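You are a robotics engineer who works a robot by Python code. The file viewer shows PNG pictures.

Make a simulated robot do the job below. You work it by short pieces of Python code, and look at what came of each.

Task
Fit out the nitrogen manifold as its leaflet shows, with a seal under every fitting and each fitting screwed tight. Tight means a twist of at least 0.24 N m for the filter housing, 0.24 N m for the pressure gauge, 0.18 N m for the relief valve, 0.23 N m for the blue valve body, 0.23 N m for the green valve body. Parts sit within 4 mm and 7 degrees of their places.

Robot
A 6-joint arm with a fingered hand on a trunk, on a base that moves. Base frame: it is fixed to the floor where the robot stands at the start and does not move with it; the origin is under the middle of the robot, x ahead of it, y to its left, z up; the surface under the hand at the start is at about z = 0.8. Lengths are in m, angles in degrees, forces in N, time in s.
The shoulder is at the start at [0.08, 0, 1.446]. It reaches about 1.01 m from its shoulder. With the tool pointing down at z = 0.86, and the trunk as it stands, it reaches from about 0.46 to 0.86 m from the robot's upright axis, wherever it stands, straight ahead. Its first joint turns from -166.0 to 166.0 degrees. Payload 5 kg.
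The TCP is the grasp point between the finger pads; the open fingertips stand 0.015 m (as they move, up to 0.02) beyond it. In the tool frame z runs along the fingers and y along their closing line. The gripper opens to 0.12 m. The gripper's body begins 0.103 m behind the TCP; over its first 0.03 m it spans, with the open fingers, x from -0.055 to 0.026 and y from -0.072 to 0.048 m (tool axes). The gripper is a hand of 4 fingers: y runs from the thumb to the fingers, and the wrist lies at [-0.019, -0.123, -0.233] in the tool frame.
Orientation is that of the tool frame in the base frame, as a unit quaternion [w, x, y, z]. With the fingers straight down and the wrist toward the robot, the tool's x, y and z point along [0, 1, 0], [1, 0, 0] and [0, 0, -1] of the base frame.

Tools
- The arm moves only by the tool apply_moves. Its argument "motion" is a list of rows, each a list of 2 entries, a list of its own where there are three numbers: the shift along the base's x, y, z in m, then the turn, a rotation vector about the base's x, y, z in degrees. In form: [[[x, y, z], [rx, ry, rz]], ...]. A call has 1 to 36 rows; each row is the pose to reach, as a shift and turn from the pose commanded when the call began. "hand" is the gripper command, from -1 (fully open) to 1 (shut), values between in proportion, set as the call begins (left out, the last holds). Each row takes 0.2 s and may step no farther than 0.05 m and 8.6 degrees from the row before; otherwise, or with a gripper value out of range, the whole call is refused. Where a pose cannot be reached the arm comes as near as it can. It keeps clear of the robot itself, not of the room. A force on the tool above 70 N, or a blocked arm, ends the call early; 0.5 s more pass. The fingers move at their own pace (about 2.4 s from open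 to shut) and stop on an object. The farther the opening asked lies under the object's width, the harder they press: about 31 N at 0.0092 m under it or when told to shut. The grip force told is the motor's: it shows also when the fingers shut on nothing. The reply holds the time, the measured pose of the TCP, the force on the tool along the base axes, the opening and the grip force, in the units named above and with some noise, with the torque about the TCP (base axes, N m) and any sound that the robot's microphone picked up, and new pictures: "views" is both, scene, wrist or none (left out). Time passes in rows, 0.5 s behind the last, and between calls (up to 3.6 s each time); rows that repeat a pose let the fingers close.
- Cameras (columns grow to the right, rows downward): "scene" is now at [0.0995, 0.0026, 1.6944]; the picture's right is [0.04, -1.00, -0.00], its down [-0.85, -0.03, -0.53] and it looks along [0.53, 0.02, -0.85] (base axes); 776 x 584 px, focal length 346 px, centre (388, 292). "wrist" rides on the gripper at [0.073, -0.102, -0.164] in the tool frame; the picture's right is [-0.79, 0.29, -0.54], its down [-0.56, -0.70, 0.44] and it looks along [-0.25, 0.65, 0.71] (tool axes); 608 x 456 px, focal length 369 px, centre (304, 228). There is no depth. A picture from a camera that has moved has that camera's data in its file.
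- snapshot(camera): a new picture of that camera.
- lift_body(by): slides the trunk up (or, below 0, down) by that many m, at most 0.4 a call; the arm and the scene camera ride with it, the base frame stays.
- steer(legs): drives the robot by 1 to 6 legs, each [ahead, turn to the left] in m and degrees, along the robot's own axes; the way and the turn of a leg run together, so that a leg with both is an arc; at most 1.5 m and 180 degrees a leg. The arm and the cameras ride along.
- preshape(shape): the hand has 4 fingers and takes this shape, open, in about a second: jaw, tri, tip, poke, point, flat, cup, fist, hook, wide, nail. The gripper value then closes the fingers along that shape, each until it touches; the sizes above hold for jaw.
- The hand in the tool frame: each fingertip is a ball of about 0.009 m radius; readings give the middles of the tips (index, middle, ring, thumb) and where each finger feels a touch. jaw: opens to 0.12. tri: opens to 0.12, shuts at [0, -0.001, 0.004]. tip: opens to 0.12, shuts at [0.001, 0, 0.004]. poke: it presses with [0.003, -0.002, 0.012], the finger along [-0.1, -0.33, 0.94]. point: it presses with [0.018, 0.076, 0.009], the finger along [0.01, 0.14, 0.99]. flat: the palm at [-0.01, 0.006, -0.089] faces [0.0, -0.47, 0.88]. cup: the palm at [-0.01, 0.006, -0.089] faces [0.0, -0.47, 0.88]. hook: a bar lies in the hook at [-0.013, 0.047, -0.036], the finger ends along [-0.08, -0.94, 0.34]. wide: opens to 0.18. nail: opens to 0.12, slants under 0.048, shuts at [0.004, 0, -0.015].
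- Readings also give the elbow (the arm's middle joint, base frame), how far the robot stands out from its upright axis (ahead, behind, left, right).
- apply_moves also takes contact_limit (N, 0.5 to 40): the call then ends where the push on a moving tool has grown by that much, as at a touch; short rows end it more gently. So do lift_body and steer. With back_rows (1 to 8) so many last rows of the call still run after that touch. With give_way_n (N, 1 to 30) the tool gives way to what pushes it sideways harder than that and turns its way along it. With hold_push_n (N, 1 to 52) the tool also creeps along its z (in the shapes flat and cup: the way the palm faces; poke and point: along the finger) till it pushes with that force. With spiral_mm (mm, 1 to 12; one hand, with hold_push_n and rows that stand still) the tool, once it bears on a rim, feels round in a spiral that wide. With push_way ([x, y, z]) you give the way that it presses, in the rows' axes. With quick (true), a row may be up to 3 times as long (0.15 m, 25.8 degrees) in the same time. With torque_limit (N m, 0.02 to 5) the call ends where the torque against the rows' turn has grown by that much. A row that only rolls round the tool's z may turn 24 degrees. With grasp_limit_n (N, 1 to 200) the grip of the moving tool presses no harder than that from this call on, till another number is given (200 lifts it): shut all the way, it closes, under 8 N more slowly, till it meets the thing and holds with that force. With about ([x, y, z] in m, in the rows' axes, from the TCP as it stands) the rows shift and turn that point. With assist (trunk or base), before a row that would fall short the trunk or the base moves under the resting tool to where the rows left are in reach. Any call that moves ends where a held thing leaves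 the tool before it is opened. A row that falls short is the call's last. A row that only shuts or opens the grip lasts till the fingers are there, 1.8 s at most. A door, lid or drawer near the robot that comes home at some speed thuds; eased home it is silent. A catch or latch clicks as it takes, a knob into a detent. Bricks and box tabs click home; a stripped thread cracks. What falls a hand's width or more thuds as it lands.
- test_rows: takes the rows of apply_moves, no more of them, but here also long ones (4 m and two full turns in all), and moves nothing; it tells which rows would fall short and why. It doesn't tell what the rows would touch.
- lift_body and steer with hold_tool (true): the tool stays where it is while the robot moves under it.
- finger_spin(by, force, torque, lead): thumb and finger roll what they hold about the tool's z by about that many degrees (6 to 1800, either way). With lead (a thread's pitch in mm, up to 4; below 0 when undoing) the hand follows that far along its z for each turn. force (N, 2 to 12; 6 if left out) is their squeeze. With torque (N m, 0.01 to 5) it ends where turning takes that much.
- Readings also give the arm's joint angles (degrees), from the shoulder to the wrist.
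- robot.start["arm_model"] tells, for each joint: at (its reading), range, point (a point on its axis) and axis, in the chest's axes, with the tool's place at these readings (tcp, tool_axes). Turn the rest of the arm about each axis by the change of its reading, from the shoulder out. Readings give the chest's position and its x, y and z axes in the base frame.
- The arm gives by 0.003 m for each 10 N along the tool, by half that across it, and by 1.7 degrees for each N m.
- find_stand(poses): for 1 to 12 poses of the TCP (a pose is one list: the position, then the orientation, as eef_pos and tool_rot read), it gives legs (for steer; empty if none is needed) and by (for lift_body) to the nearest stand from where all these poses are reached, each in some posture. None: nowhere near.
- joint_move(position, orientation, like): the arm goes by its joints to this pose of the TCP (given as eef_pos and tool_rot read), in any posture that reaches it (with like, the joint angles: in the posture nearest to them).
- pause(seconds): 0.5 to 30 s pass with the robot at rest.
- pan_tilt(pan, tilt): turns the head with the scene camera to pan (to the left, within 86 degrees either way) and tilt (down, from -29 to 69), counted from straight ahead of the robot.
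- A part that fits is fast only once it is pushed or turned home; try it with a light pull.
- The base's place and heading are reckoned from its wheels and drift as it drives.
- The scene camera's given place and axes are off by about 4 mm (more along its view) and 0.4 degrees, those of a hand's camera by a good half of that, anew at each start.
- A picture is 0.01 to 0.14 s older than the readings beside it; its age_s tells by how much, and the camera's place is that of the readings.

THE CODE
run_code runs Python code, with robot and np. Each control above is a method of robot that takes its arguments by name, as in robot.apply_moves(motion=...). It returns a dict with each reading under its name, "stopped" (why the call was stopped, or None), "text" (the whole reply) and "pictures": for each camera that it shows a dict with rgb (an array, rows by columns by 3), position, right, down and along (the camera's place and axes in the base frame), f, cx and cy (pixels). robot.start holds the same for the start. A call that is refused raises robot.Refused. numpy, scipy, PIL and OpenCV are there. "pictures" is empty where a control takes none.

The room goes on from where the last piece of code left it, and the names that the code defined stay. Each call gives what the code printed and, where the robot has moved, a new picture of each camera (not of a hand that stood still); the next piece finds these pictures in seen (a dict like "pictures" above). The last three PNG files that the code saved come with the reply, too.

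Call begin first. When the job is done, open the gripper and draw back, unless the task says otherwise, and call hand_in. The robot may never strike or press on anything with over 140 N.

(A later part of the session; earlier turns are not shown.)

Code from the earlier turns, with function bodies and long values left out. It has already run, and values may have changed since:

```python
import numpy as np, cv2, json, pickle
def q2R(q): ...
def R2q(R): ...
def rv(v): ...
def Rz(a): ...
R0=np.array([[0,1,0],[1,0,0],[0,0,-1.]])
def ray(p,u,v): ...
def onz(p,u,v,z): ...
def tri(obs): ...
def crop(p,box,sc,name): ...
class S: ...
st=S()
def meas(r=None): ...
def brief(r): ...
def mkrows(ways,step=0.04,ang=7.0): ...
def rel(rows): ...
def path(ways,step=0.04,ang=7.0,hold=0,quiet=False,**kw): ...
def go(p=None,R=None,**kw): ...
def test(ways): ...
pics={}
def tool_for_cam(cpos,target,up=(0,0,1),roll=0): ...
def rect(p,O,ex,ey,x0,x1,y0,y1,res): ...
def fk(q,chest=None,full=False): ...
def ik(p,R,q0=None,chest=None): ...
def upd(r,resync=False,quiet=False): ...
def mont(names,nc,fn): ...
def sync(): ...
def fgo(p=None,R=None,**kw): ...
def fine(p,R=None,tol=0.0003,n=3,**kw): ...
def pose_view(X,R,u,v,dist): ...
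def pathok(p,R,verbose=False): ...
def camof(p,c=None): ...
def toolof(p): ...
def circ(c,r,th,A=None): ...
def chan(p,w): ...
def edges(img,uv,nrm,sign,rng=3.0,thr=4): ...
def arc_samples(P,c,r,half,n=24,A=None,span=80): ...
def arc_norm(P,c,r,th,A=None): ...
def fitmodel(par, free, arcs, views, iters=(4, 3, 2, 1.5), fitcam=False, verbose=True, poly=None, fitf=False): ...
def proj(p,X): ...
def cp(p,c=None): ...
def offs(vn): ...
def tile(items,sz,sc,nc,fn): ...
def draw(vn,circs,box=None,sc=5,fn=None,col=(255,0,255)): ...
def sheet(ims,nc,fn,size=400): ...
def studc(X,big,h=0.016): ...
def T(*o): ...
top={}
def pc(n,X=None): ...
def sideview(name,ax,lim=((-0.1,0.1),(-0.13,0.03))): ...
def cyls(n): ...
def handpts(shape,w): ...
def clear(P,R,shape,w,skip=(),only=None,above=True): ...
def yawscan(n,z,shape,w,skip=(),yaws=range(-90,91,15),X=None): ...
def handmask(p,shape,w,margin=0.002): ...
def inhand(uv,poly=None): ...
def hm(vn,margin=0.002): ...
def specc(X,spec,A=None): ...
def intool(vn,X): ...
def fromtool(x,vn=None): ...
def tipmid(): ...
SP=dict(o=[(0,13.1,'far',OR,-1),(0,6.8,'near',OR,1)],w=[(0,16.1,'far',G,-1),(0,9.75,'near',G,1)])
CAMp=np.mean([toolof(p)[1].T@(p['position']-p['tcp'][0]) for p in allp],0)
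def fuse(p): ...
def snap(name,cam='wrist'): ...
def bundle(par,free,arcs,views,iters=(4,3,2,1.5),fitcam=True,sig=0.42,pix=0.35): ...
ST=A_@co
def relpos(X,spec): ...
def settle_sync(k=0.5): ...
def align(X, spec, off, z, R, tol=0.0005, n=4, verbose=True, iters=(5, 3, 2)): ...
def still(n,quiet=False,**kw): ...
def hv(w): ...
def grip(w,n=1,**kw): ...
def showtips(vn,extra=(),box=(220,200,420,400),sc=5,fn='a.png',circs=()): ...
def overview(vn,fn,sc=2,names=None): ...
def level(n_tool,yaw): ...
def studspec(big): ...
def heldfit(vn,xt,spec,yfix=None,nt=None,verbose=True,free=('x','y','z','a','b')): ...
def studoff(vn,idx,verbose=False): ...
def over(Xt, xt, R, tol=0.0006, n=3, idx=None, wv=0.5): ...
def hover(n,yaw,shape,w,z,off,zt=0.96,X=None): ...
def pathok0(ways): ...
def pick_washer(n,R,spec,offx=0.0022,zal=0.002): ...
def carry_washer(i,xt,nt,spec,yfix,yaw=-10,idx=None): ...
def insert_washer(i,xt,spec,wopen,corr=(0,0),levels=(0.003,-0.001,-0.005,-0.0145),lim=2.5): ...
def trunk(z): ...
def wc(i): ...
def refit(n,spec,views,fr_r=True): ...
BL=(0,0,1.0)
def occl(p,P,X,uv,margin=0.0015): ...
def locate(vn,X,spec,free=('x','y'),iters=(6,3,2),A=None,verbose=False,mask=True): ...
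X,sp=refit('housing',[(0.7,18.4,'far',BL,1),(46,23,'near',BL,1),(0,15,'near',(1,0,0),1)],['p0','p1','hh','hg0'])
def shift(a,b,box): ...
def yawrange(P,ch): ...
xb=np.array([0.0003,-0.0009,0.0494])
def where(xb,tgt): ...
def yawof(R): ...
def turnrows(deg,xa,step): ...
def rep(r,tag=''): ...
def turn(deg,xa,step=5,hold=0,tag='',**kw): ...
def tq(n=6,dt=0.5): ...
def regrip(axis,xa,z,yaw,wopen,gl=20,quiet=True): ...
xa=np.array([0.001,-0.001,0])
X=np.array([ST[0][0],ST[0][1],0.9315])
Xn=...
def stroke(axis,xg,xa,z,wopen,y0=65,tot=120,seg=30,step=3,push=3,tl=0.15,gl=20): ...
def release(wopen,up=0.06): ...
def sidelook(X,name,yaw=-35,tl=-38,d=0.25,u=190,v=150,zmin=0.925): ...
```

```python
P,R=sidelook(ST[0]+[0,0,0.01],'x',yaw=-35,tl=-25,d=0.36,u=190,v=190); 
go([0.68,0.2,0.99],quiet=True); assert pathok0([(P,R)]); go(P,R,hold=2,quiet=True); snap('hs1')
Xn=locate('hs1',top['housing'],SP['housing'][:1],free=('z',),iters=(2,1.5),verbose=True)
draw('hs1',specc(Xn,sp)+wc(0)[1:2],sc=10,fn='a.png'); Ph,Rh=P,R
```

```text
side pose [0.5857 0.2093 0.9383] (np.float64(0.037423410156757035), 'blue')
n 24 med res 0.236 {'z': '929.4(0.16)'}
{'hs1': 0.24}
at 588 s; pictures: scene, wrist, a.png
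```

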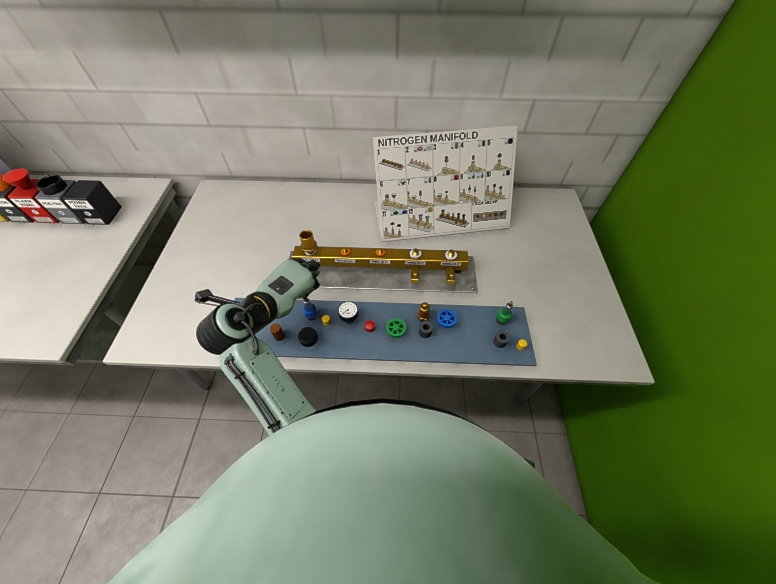

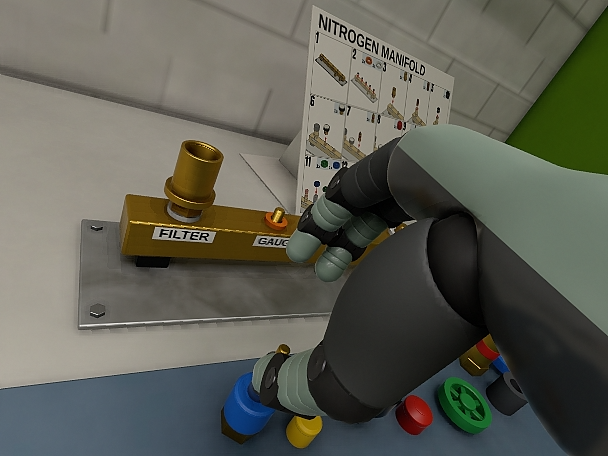

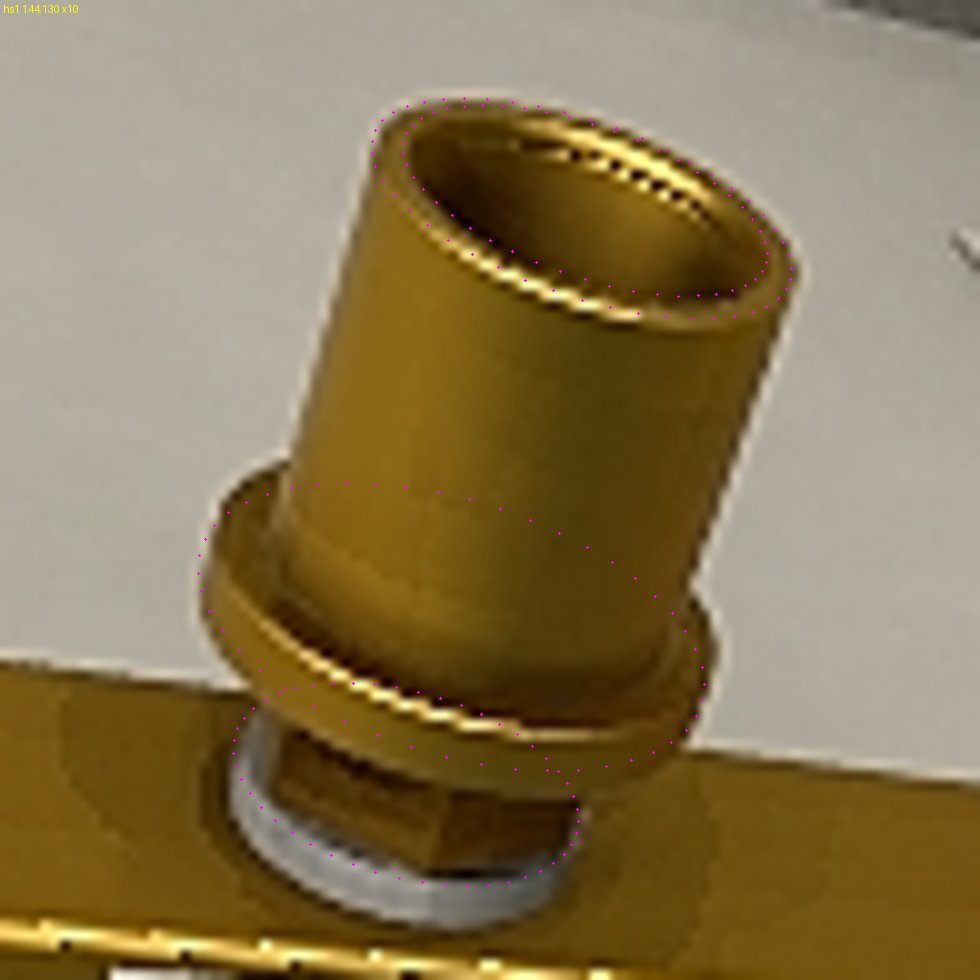

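```python
def approach_top(axis,xg,z,yaw,wopen,zt=0.99):
    R=Rz(yaw)@R0; P=np.array([axis[0],axis[1],z])-R@np.array([xg[0],xg[1],0])
    if st.p[2]<zt: go([st.p[0],st.p[1],zt],quiet=True)
    grip(wopen,1)
    assert pathok0([([P[0],P[1],zt],R),(P,R)])
    go([P[0],P[1],zt],R,hold=1,quiet=True); go(P+[0,0,0.04],R,step=0.015,hold=2,quiet=True); snap('t'); settle_sync(0.8)
    r=go(P,R,step=0.005,hold=1,contact_limit=4,quiet=True); assert not r['stopped']
approach_top(ST[0],xb,0.9155,65,0.056)
for k in range(3):
    hit=stroke(ST[0],xb,xa,0.9155,0.056)
    if hit: break
```

```text
grip t599.1 p [772.4 215.2 915.8] yaw 65.0 tilt [ 0.1 -0.1] F [0.12, -0.49, 0.17] T [-0.01, -0.01, 0.0] op 0.0279 ff 14.1
    [[0.0078, 0.0161, 0.004], [-0.0082, 0.0134, 0.0051], None, [0.0016, -0.0185, 0.0029]]
turn t601.5 p [771.8 215.  915.9] yaw 35.2 tilt [-0.1  0.1] F [-0.1, -1.9, 3.1] T [0.03, -0.02, 0.07] op 0.0267 ff 19.7
turn t603.8 p [771.4 214.9 915.9] yaw 5.4 tilt [0.2 0.3] F [-3.6, -1.6, 3.0] T [-0.04, 0.07, 0.06] op 0.0256 ff 19.9
turn t606.2 p [770.8 215.3 915.2] yaw -24.9 tilt [-0.2  0.3] F [-1.4, -0.8, 2.2] T [-0.03, -0.01, 0.06] op 0.0253 ff 20.5
turn t608.5 p [770.3 215.7 915. ] yaw -54.7 tilt [0.1 0.1] F [-2.2, 0.1, 3.3] T [0.0, 0.03, 0.01] op 0.0254 ff 20.1
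grip t616.9 p [770.8 217.8 915.2] yaw 65.2 tilt [ 0.2 -0.2] F [-0.03, 0.45, 0.21] T [-0.01, -0.01, -0.03] op 0.0253 ff 13.7
    [[0.0077, 0.014, 0.0053], [-0.0084, 0.0129, 0.0057], None, [-0.0002, -0.02, 0.0041]]
turn t619.4 p [772.2 216.8 915.7] yaw 35.0 tilt [ 0.4 -0.3] F [2.8, -0.3, 2.6] T [-0.03, 0.02, 0.04] op 0.0254 ff 20.3
turn t621.7 p [772.6 215.6 915. ] yaw 5.2 tilt [ 0.3 -0.1] F [1.6, -2.5, 3.5] T [-0.05, 0.01, 0.03] op 0.0254 ff 20.0
turn t624.0 p [772.2 215.1 915.3] yaw -24.5 tilt [ 0.2 -0.1] F [-0.6, -2.0, 2.5] T [-0.03, -0.03, 0.18] op 0.0243 ff 20.3
  mean T [-0.005 -0.052  0.165] Tz [0.17 0.15 0.17 0.17] F [ 2.5 -2.2  2.1]
at 626 s; pictures: scene, wrist
```

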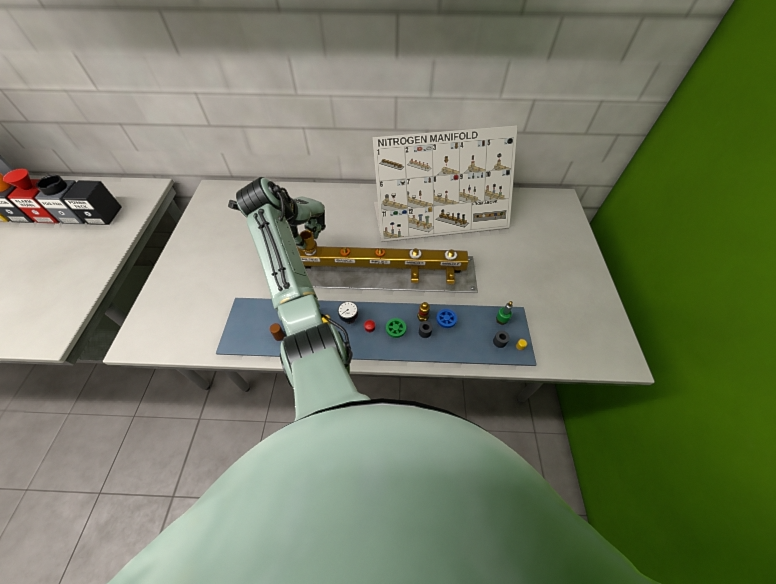

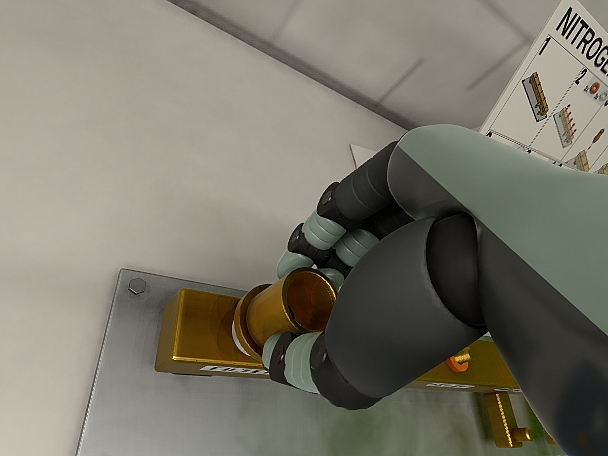

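```python
def tighten(xa,goal,dstep=4,ymin=-62,nmax=14):
    hist=[]
    for k in range(nmax):
        if yawof(meas()[1])-dstep<ymin: print('yaw range used up'); return False
        r=turn(-dstep,xa,step=1.0,hold=1,tag='tight')
        T_=tq(5); hist.append(T_[2])
        if T_[2]>=goal: return True
        if 'crack' in r['text']: return None
        if len(hist)>2 and hist[-1]<max(hist)-0.06: print('torque fell'); return None
    return False
print(tighten(xa,0.32,dstep=4))
```

```text
tight t627.1 p [770.5 215.  914.2] yaw -28.8 tilt [-0.  -0.2] F [1.7, -1.8, 3.1] T [-0.01, -0.07, 0.16] op 0.0243 ff 20.5
  mean T [-0.036 -0.048  0.218] Tz [0.24 0.2  0.22 0.21 0.22] F [ 0.5 -2.7  2.6]
tight t630.7 p [770.1 215.4 913.8] yaw -32.6 tilt [ 0.1 -0.4] F [-1.4, -1.4, 3.0] T [0.0, -0.02, 0.25] op 0.0253 ff 19.8
  mean T [-0.03  -0.034  0.236] Tz [0.24 0.24 0.26 0.27 0.17] F [ 0.  -2.5  2.9]
tight t634.4 p [771.  215.9 914.5] yaw -36.6 tilt [-0.2 -0.5] F [1.9, -0.9, 2.6] T [-0.04, -0.06, 0.25] op 0.0246 ff 20.4
  mean T [-0.004 -0.042  0.228] Tz [0.22 0.22 0.22 0.24 0.24] F [ 2.6 -1.4  2.5]
tight t638.0 p [771.2 215.9 914.6] yaw -40.5 tilt [-0.3 -0.4] F [0.7, -1.9, 2.4] T [-0.01, -0.04, 0.26] op 0.0246 ff 20.2
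  mean T [-0.006 -0.036  0.224] Tz [0.24 0.23 0.17 0.21 0.27] F [ 0.8 -2.1  1.2]
tight t641.6 p [770.8 214.8 915. ] yaw -44.2 tilt [-0.  -0.5] F [-0.8, -3.8, 3.1] T [0.01, -0.02, 0.29] op 0.0237 ff 19.7
  mean T [-0.01 -0.01  0.28] Tz [0.3  0.25 0.31 0.26 0.28] F [-0.5 -3.4  2.1]
tight t645.2 p [770.8 214.7 915. ] yaw -48.3 tilt [0.1 0. ] F [-0.6, -3.6, 2.5] T [-0.01, -0.02, 0.31] op 0.0237 ff 20.8
  mean T [-0.006 -0.002  0.326] Tz [0.33 0.31 0.3  0.33 0.36] F [-1.7 -3.3  1.9]
True
at 648 s; pictures: scene, wrist
```

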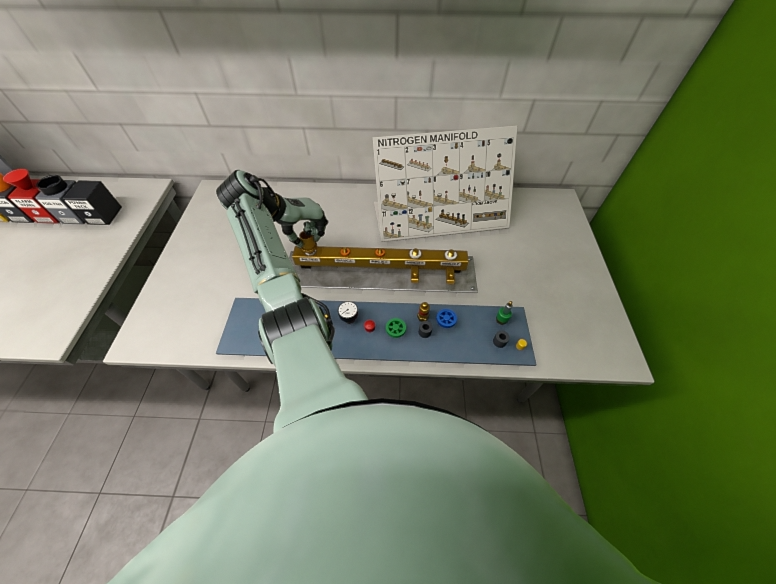

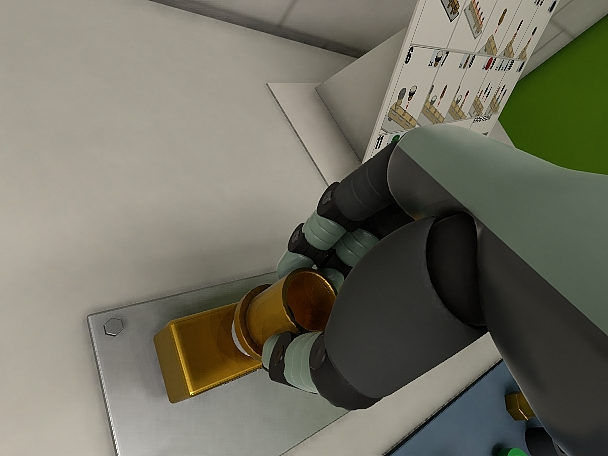

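```python
r=turn(-3,xa,step=1,hold=1); Th=tq(10)
release(0.056,up=0.07)
top['housing']=np.array([ST[0][0],ST[0][1],0.9285])
go([0.70,0.25,0.99],Rz(-10)@R0,quiet=True)
trunk(1.43)
RB=(0.7,0,-0.7)
X,sp=refit('elem',[(1.5,13,'far',RB,-1),(46,13,'near',RB,-1)],['p0','p1','c1','c2','c4','hh']); print(X,sp)
for sh in ('tri','tip'): yawscan('elem',X[2]-0.003,sh,0.042,yaws=range(-60,91,15))
```

```text
t648.7 p [770.6 214.6 914.9] yaw -51.5 tilt [-0.2 -0.2] F [-0.3, -2.9, 1.9] T [-0.01, -0.03, 0.39] op 0.0237 ff 19.4
  mean T [-0.002 -0.018  0.376] Tz [0.32 0.4  0.39 0.38 0.36 0.36 0.41 0.39 0.37 0.38] F [-1.6 -2.8  2.3]
n 296 med 0.059 {'x': '525.8(0.21)', 'y': '275.0(0.24)', 'z': '855.8(0.45)', 'r0': '13.1(0.07)', 'r1': '13.3(0.07)', 'd1': '46.1(0.20)'}
[ 0.7648 -0.6418  1.5005] [-0.0981 -0.2405 -0.1095] [2.5  2.5  2.5  0.25 0.25 0.25]
off rms [0.2864 0.2852 0.2429]
[0.5258 0.275  0.8558] [(1.5, np.float64(13.15), 'far', (0.7, 0, -0.7), -1), (np.float64(46.1), np.float64(13.32), 'near', (0.7, 0, -0.7), -1)]
elem -60:17(cap) x  -45:22(cap)  -30:23(blue)  -15:32(blue)  0:35(blue)  15:39(blue)  30:33(cap)  45:27(cap)  60:21(cap)  75:18(cap)  90:18(cap)
elem -60:25(cap) x  -45:32(cap)  -30:39(cap)  -15:37(blue)  0:35(blue)  15:39(blue)  30:33(cap)  45:27(cap)  60:21(cap)  75:18(cap)  90:18(cap)
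at 661 s; pictures: scene, wrist
```

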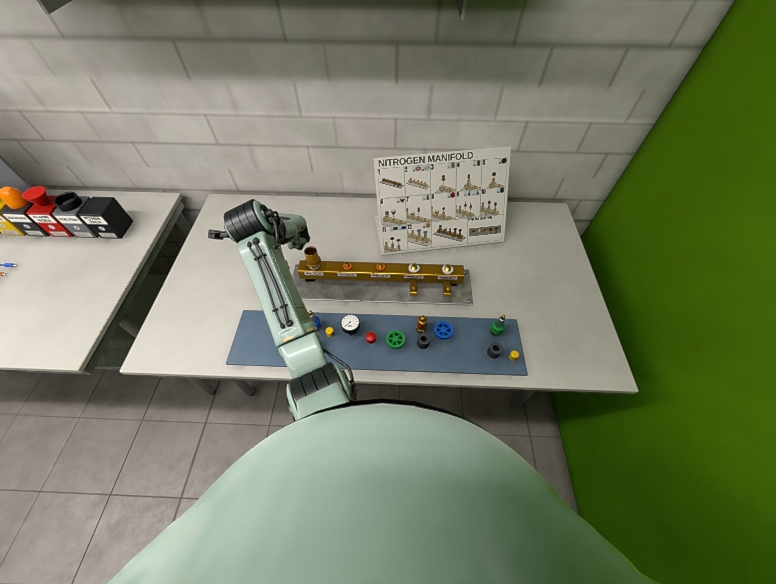

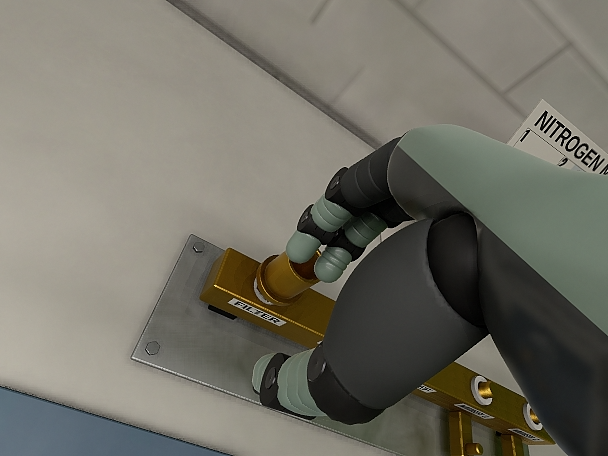

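```python
top['elem']=X; SP['elem']=sp
def touchc(n=4):
    T=[]
    for i in range(n):
        r=upd(robot.pause(seconds=0.5),quiet=True); t=r.get('touch')
        if t: T.append([x if x else [np.nan]*3 for x in t])
    T=np.nanmean(np.array(T,float),0); P=T[[0,1,3]]; P=P[~np.isnan(P[:,0])]
    if len(P)==3:
        A=np.c_[2*P[:,:2],np.ones(3)]; s_=np.linalg.solve(A,(P[:,:2]**2).sum(1)); c=s_[:2]; rr=np.sqrt(s_[2]+c@c)
    else: c=P[:,:2].mean(0); rr=np.linalg.norm(P[0,:2]-c)
    print('touch centre',(c*1000).round(1),'r',round(rr*1000,1),'z',(P[:,2]*1000).round(1),'F',r['mean force']); return c
def pick(n,R,z,off,gl,spec=None,lift=0.04,it=(3,2,1.5)):
    spec=spec or SP[n]; X=top[n]
    Xn=align(X,spec,off,st.p[2],R,tol=0.0012,n=2,iters=it)
    if Xn is None: return None
    r=go([st.p[0],st.p[1],z+0.0015],step=0.005,hold=2,contact_limit=3,quiet=True)
    if r['stopped']: return None
    Xn=align(X,spec,off,z,R,tol=0.0007,n=3,iters=it)
    if Xn is None: return None
    pics['g0']=pics['t']; x0=intool('g0',Xn)
    r=still(10 if gl<8 else 6,hand=1.0,grasp_limit_n=gl,quiet=True); rep(r,'grip'); snap('g')
    r=go(st.p+[0,0,lift],step=0.008,hold=2,quiet=True); rep(r,'lift'); snap('t')
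    ims=[]
    for vn in ('g0','g','t'):
        Pt,Rt=toolof(pics[vn]); A=Rt@np.diag([1,-1,-1.])
        try:
            x1=intool(vn,locate(vn,fromtool(x0,vn),spec,iters=(2.5,1.5),A=A)); print(vn,'top in tool',(x1*1000).round(1))
        except Exception as e: x1=x0; print('fit fail')
        ims.append(draw(vn,specc(fromtool(x1,vn),spec,A),box=(225,235,365,375),sc=5))
    sheet(ims,3,'b.png',600); touchc(); return x1
R=hover('elem',10,'tri',0.044,0.885,[0,-0.0005,0],zt=0.95)
x1=pick('elem',R,top['elem'][2]-0.001,[0,-0.0003,0],10)
```

```text
t=665.6 p [0.5261 0.2779 0.8832] dR [-0.1 -0.1  9.8] F [-0.1, 0.2, -0.4] T [-0.02, -0.05, 0.0] open 0.0438 ff 0.1 stop: None
   | mean force: [0.15, -0.28, -0.28]
   | joints allow a turn about the tool's z of: [80.0, -130.0]
  align 0 seen-model [-0.8 -0.1  0. ] err [-1.3 -1.9  1.5] [0.13 0.15 0.29]
  align 1 seen-model [-0.2  0.6  0. ] err [0.5 0.2 1. ] [0.1  0.25 0.28]
  align 0 seen-model [-0.4  0.4  0. ] err [ 0.3  0.9 -1.9] [0.13 0.14 0.33]
  align 1 seen-model [-0.1 -0.4  0. ] err [ 0.4  1.  -0.4] [-0.35  0.21 -0.2 ]
  align 2 seen-model [-0.5  0.4  0. ] err [0.1 0.2 0.3] [ 0.16  0.03 -0.18]
grip t672.2 p [524.7 276.3 854.3] yaw 10.1 tilt [ 0.1 -0.1] F [0.06, 0.09, -0.07] T [-0.01, -0.01, 0.01] op 0.0204 ff 9.9
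lift t673.7 p [525.  274.  895.7] yaw 10.3 tilt [0.2 0. ] F [0.12, 0.05, -0.37] T [-0.01, -0.02, 0.04] op 0.0204 ff 10.2
g0 top in tool [ 0.2 -0.2 -1.3]
g top in tool [ 0.4 -0.  -1.3]
t top in tool [ 0.7 -0.1 -1.3]
code91:8: RuntimeWarning: Mean of empty slice
  T=np.nanmean(np.array(T,float),0); P=T[[0,1,3]]; P=P[~np.isnan(P[:,0])]
touch centre [-0.1  0.2] r 13.4 z [3.9 4.4 2.8] F [0.18, 0.13, -0.83]
at 676 s; pictures: scene, wrist, a.png, b.png
```

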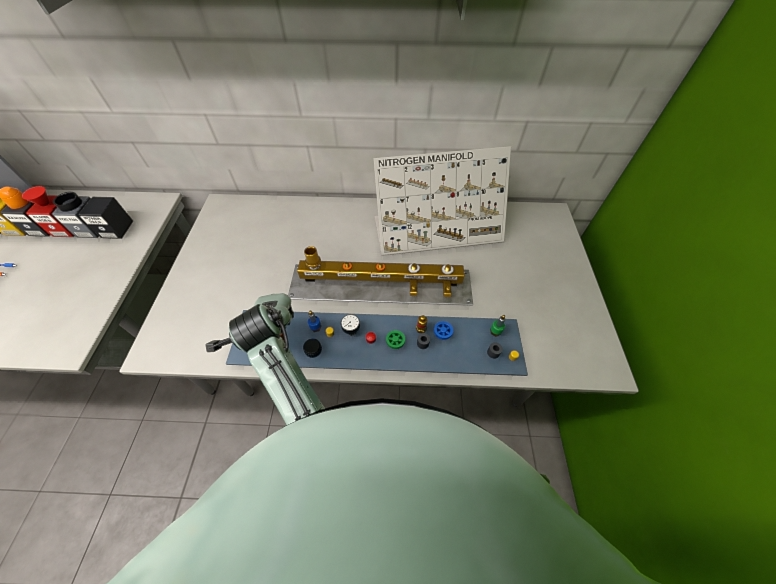

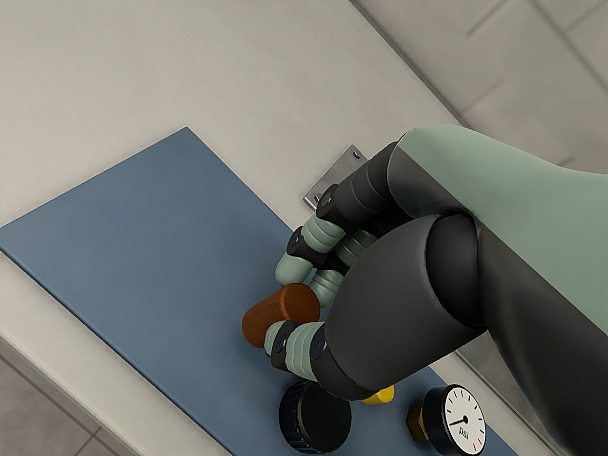

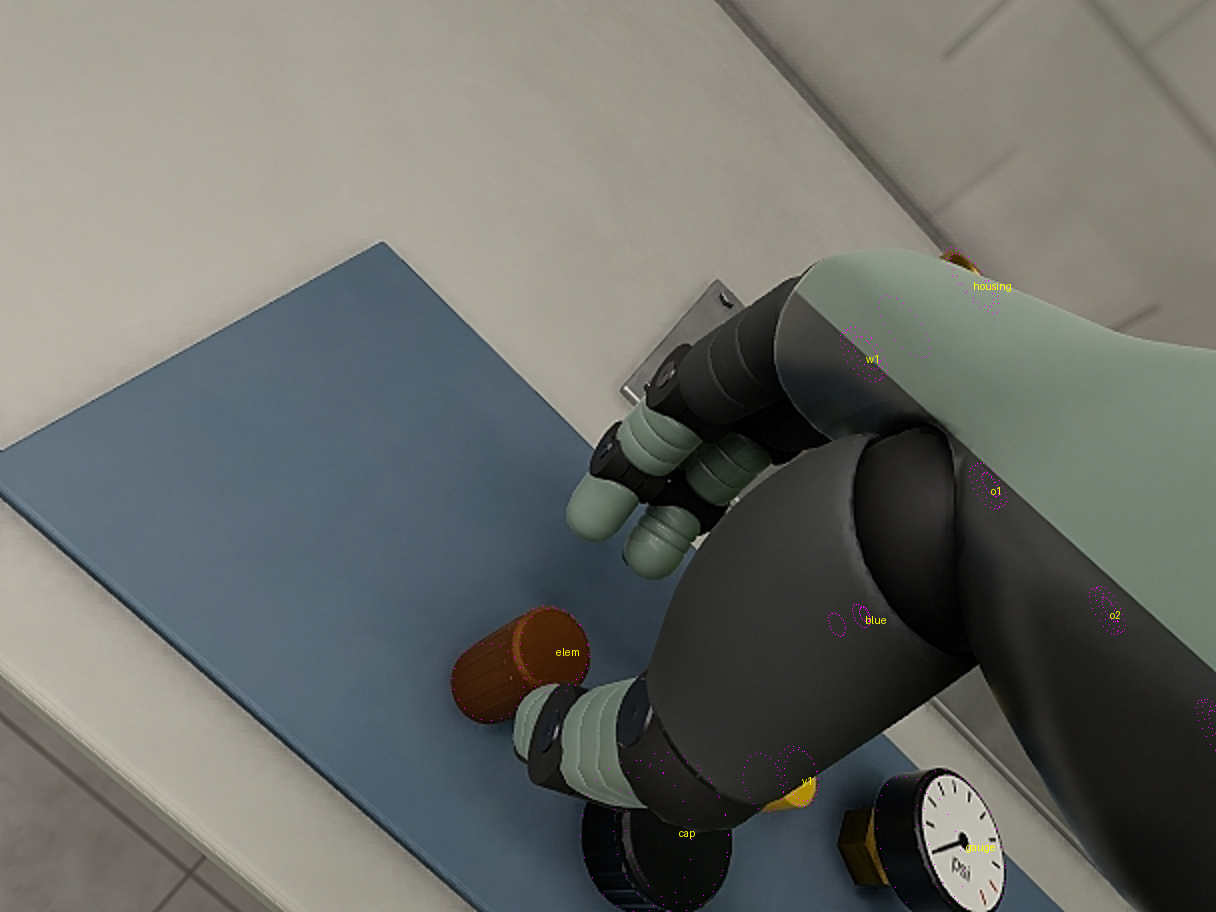

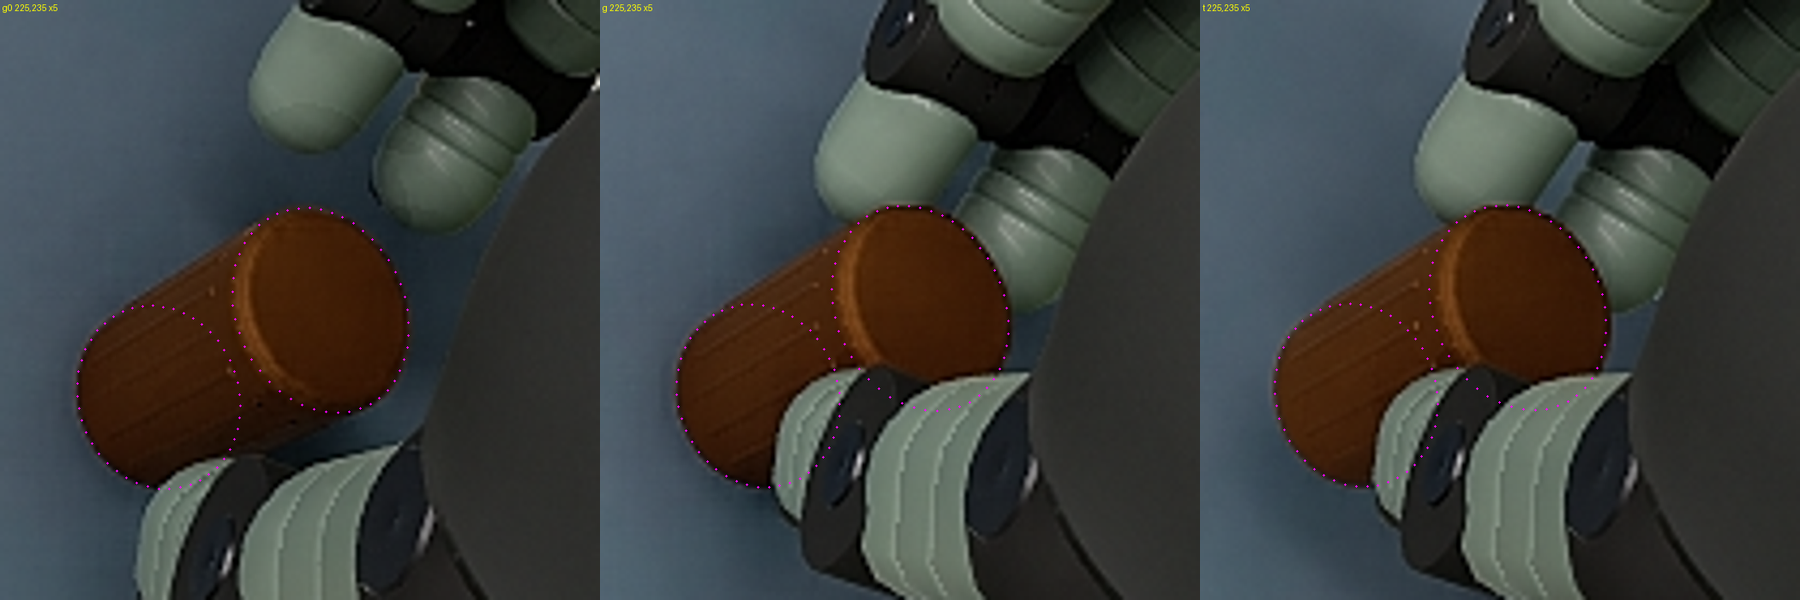

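```python
xb=np.array([0.0005,0,0.047]); tgt=top['housing'].copy(); R=Rz(15)@R0
P=tgt+[0,0,0.025]-R@xb
ways=[([st.p[0],st.p[1],0.955],st.R),([0.63,0.27,0.985],R),([P[0],P[1],P[2]+0.01],R)]
assert pathok0(ways); path(ways,step=0.025,quiet=True); go(P,R,step=0.01,hold=2,quiet=True)
over(tgt+[0,0,0.008],xb,R,n=3)
draw('t',specc(tgt,[(0.7,18.3),(0,15.5)])+specc(fromtool(xb,'t'),[(0,13.3)]),box=(190,255,350,415),sc=5,fn='a.png')
```

```text
over 0 vis [0. 0. 0.] err [  0.   -0.1 -16.8] [0.02 0.31 0.03]
  over 1 vis [0. 0. 0.] err [-0.4 -0.9 -0.2] [-0.01  0.33  0.1 ]
  over 2 vis [0. 0. 0.] err [ 2.  -0.4  0.4] [0.02 0.31 0.  ]
  over 3 vis [0. 0. 0.] err [-0.7 -0.4  0.2] [-0.13  0.26 -0.02]
at 682 s; pictures: scene, wrist, a.png
```

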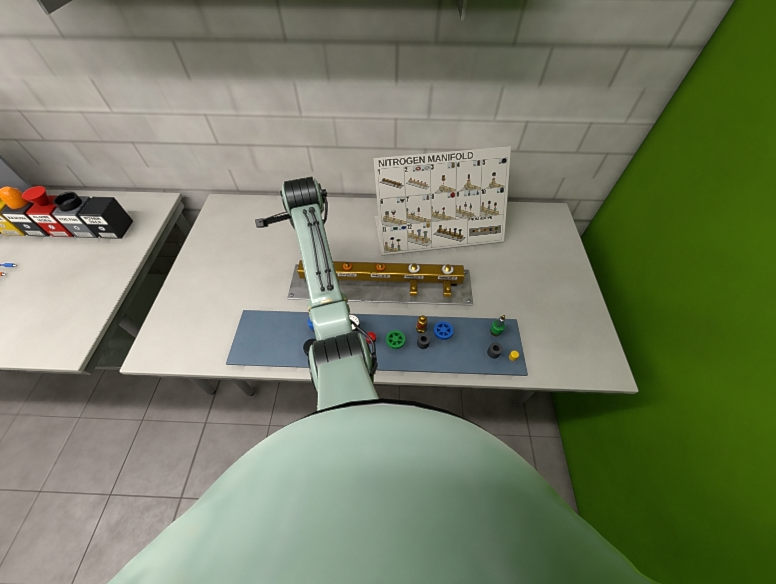

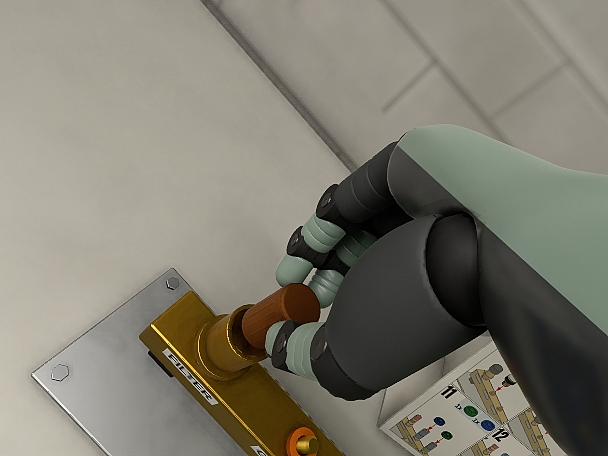

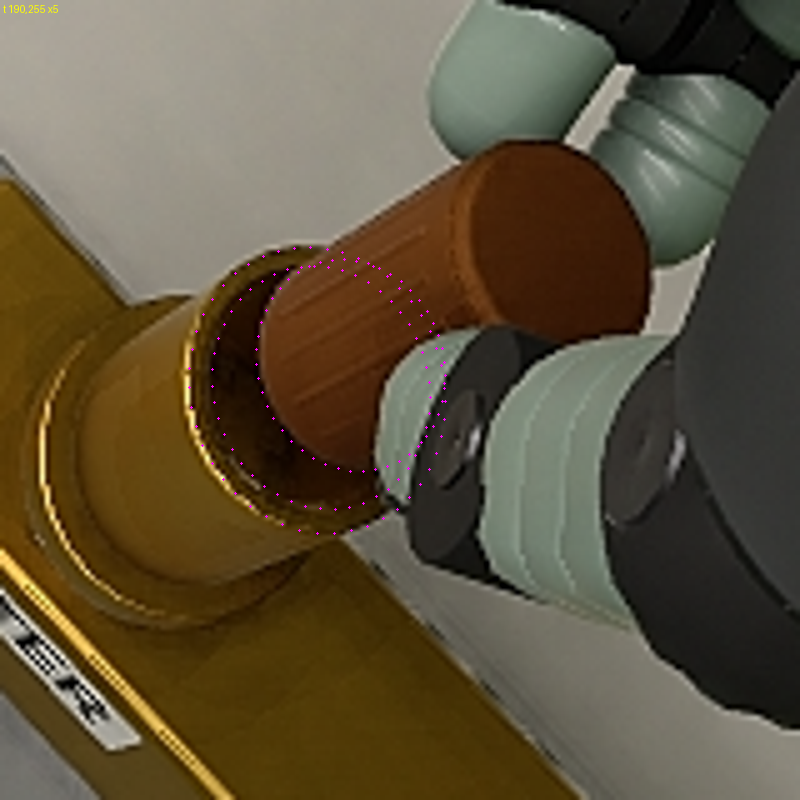

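```python
r=go(st.p+[-0.0003,0,-0.016],step=0.002,contact_limit=3); where(xb,tgt)
if not r['stopped']:
    r=go(st.p+[0,0,-0.032],step=0.002,contact_limit=3); e=where(xb,tgt)
```

```text
t=684.5 p [0.7716 0.2151 0.9673] dR [ 0.  -0.2 15.1] F [-1.2, 0.0, -0.8] T [0.04, -0.01, 0.03] open 0.0204 ff 9.6 stop: None
   | touch: [[0.0082, 0.0109, 0.0034], [-0.0089, 0.0106, 0.0037], -, [0.0009, -0.0136, 0.0025]]
   | joints allow a turn about the tool's z of: [80.0, -70.0]
bottom-stud top mm [ 1.2 -0.4 -8. ] yaw 15.0
t=687.9 p [0.771  0.2147 0.9432] dR [ 0.  -0.3 15.1] F [-2.0, 1.1, -0.4] T [0.03, -0.01, 0.03] open 0.0188 ff 10.1 stop: stopped in row 15: the force on the tool changed by as much as was asked; the commanded pose now lies on the row's line, as far along as the tool got
   | touch: [[0.0088, 0.0103, 0.0048], [-0.0086, 0.0109, 0.0042], -, [0.0007, -0.0132, 0.0037]]
   | joints allow a turn about the tool's z of: [80.0, -70.0]
   | stopped in row 15: the force on the tool changed by as much as was asked; the commanded pose now lies on the row's line, as far along as the tool got
bottom-stud top mm [  0.7  -0.5 -32. ] yaw 15.0
at 688 s; pictures: scene, wrist
```

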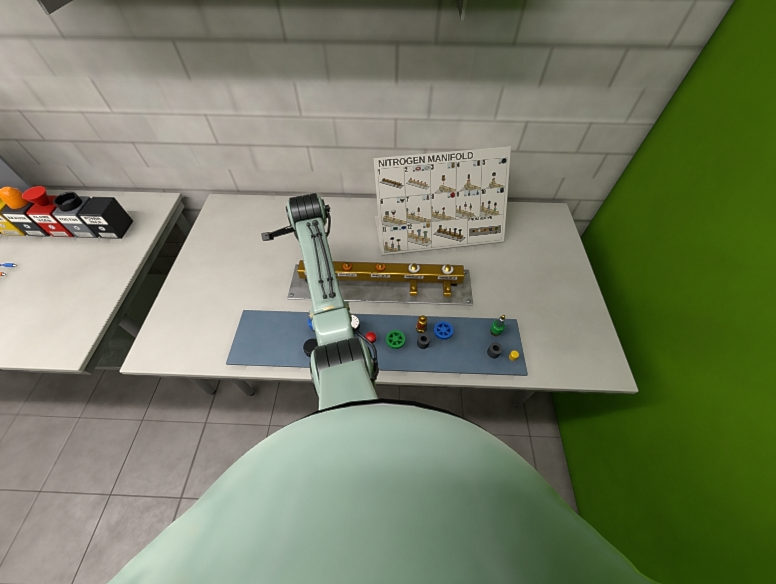

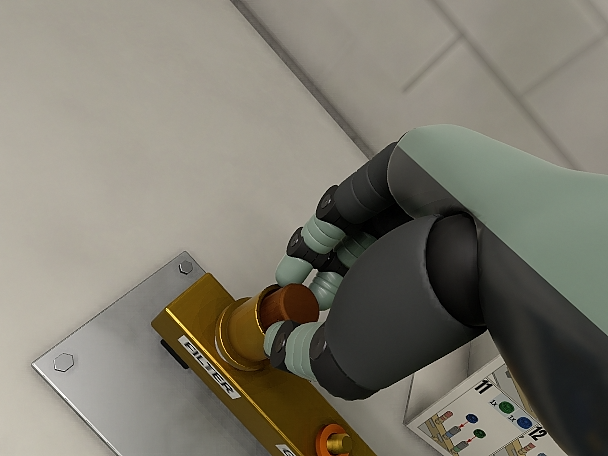

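```python
r=still(3,hand=hv(0.044)); snap('t'); settle_sync(1.0); go(st.p+[0,0,0.04],step=0.01,quiet=True)
P,R=sidelook(ST[0]+[0,0,0.04],'x',yaw=-25,tl=-12,d=0.28,u=190,v=200)
assert pathok0([(P,R)]); go([0.70,0.21,0.99],quiet=True); go(P,R,hold=2,quiet=True); snap('e1')
Xe=locate('e1',top['housing']+[0,0,0.009],SP['elem'][:1],free=('z',),iters=(6,3,1.5),verbose=True)
draw('e1',specc(Xe,SP['elem'][:1])+specc(top['housing'],[(0.7,18.3),(44.8,23)]),sc=8,fn='a.png')
```

```text
t=689.7 p [0.7728 0.2155 0.943 ] dR [ 0.  -0.3 15.1] F [-0.8, 0.0, -0.7] T [0.0, -0.01, 0.01] open 0.044 ff 0.0 stop: None
   | mean force: [-0.59, 0.16, 0.22]
   | joints allow a turn about the tool's z of: [80.0, -70.0]
side pose [0.6677 0.1685 0.9614] (np.float64(0.06806424762171696), 'housing')
n 21 med res 0.253 {'z': '935.9(0.18)'}
{'e1': 0.25}
at 694 s; pictures: scene, wrist, a.png
```

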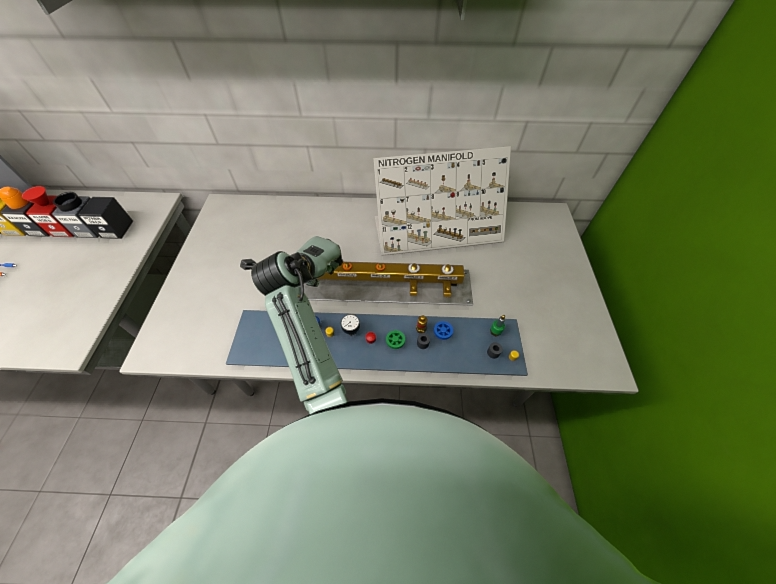

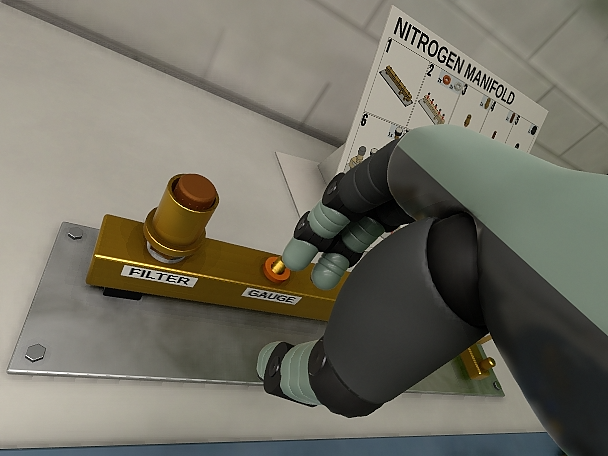

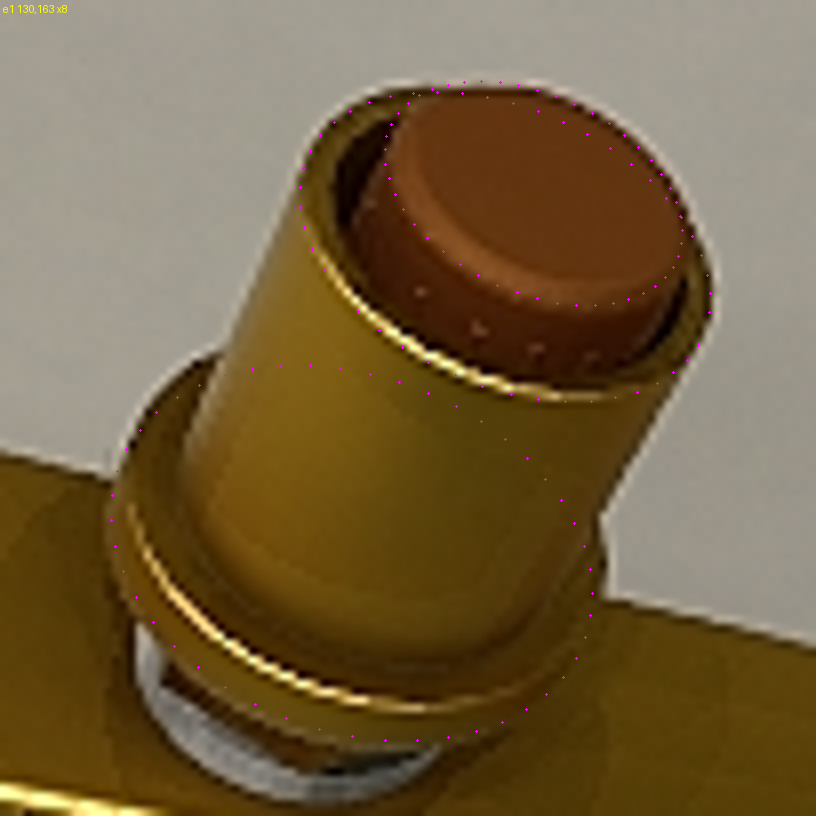

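```python
top['elem']=top['housing']+[0,0,0.007]
X,sp=refit('cap',[(2.5,23.5,'far',BL,1),(24,23.5,'near',BL,1)],['p1','p2','c0','c1','c2','c3','c4','c6','c7','c8']); print(X,sp)
top['cap']=X; SP['cap']=sp
yawscan('cap',0.826,'tri',0.062,yaws=range(-60,91,10))
```

```text
n 503 med 0.11 {'x': '518.7(0.16)', 'y': '199.2(0.16)', 'z': '834.5(0.40)', 'r0': '22.7(0.07)', 'r1': '23.0(0.06)', 'd1': '26.2(0.22)'}
[ 0.7648 -0.6418  1.5005] [-0.0981 -0.2405 -0.1095] [2.5  2.5  2.5  0.25 0.25 0.25]
off rms [0.4306 0.4161 0.2019]
[0.5187 0.1992 0.8345] [(2.5, np.float64(22.75), 'far', (0, 0, 1.0), 1), (np.float64(26.2), np.float64(22.99), 'near', (0, 0, 1.0), 1)]
cap -60:-3(y1) x  -50:-4(y1)  -40:-4(y1)  -30:-8(y1)  -20:-6(y1)  -10:-8(blue)  0:-7(blue)  10:-13(blue)  20:-12(blue)  30:-4(blue)  40:5(blue)  50:5(blue)  60:7(blue)  70:13(blue)  80:17(blue)  90:19(blue)
at 694 s; pictures: none, as the robot has not moved
```

```python
top['cap'][2]=0.834
go([0.64,0.2,0.97],Rz(10)@R0,quiet=True)
R=hover('cap',76,'tri',0.062,0.87,[0,-0.0005,0],zt=0.95)
x1=pick('cap',R,0.827,[0,-0.0006,0],15)
```

```text
t=700.2 p [0.5196 0.2001 0.8682] dR [ 0.2  0.  75.9] F [-0.5, 0.4, 0.2] T [0.01, -0.02, 0.0] open 0.0604 ff 0.0 stop: None
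   | mean force: [0.22, 0.06, -0.38]
   | joints allow a turn about the tool's z of: [140.0, -50.0]
  align 0 seen-model [-0.8  0.4  0. ] err [-1.6  0.8  1.5] [-0.1  -0.08  0.17]
  align 1 seen-model [-0.3 -0.8  0. ] err [0.2 0.6 1. ] [-0.02 -0.08  0.14]
  align 0 seen-model [0.3 1.2 0. ] err [ 2.5  0.4 -2.7] [-0.08 -0.07  0.14]
  align 1 seen-model [0.  0.8 0. ] err [-0.2 -0.6 -0.1] [-0.09 -0.19  0.25]
grip t706.4 p [519.9 201.7 827.1] yaw 75.9 tilt [-0.1  0.1] F [-0.15, -0.14, 0.25] T [0.04, -0.02, 0.0] op 0.0366 ff 11.3
lift t707.9 p [520.7 200.7 868.3] yaw 75.9 tilt [-0.1  0.1] F [-0.3, 0.25, 0.25] T [0.0, -0.02, -0.03] op 0.0366 ff 11.4
g0 top in tool [ 0.  -1.1 -6.9]
g top in tool [-0.3 -0.4 -6.9]
t top in tool [-0.3 -0.4 -6.9]
touch centre [-0.4 -1. ] r 22.6 z [5.2 3.9 3. ] F [0.18, 0.16, 0.08]
at 710 s; pictures: scene, wrist, a.png, b.png
```

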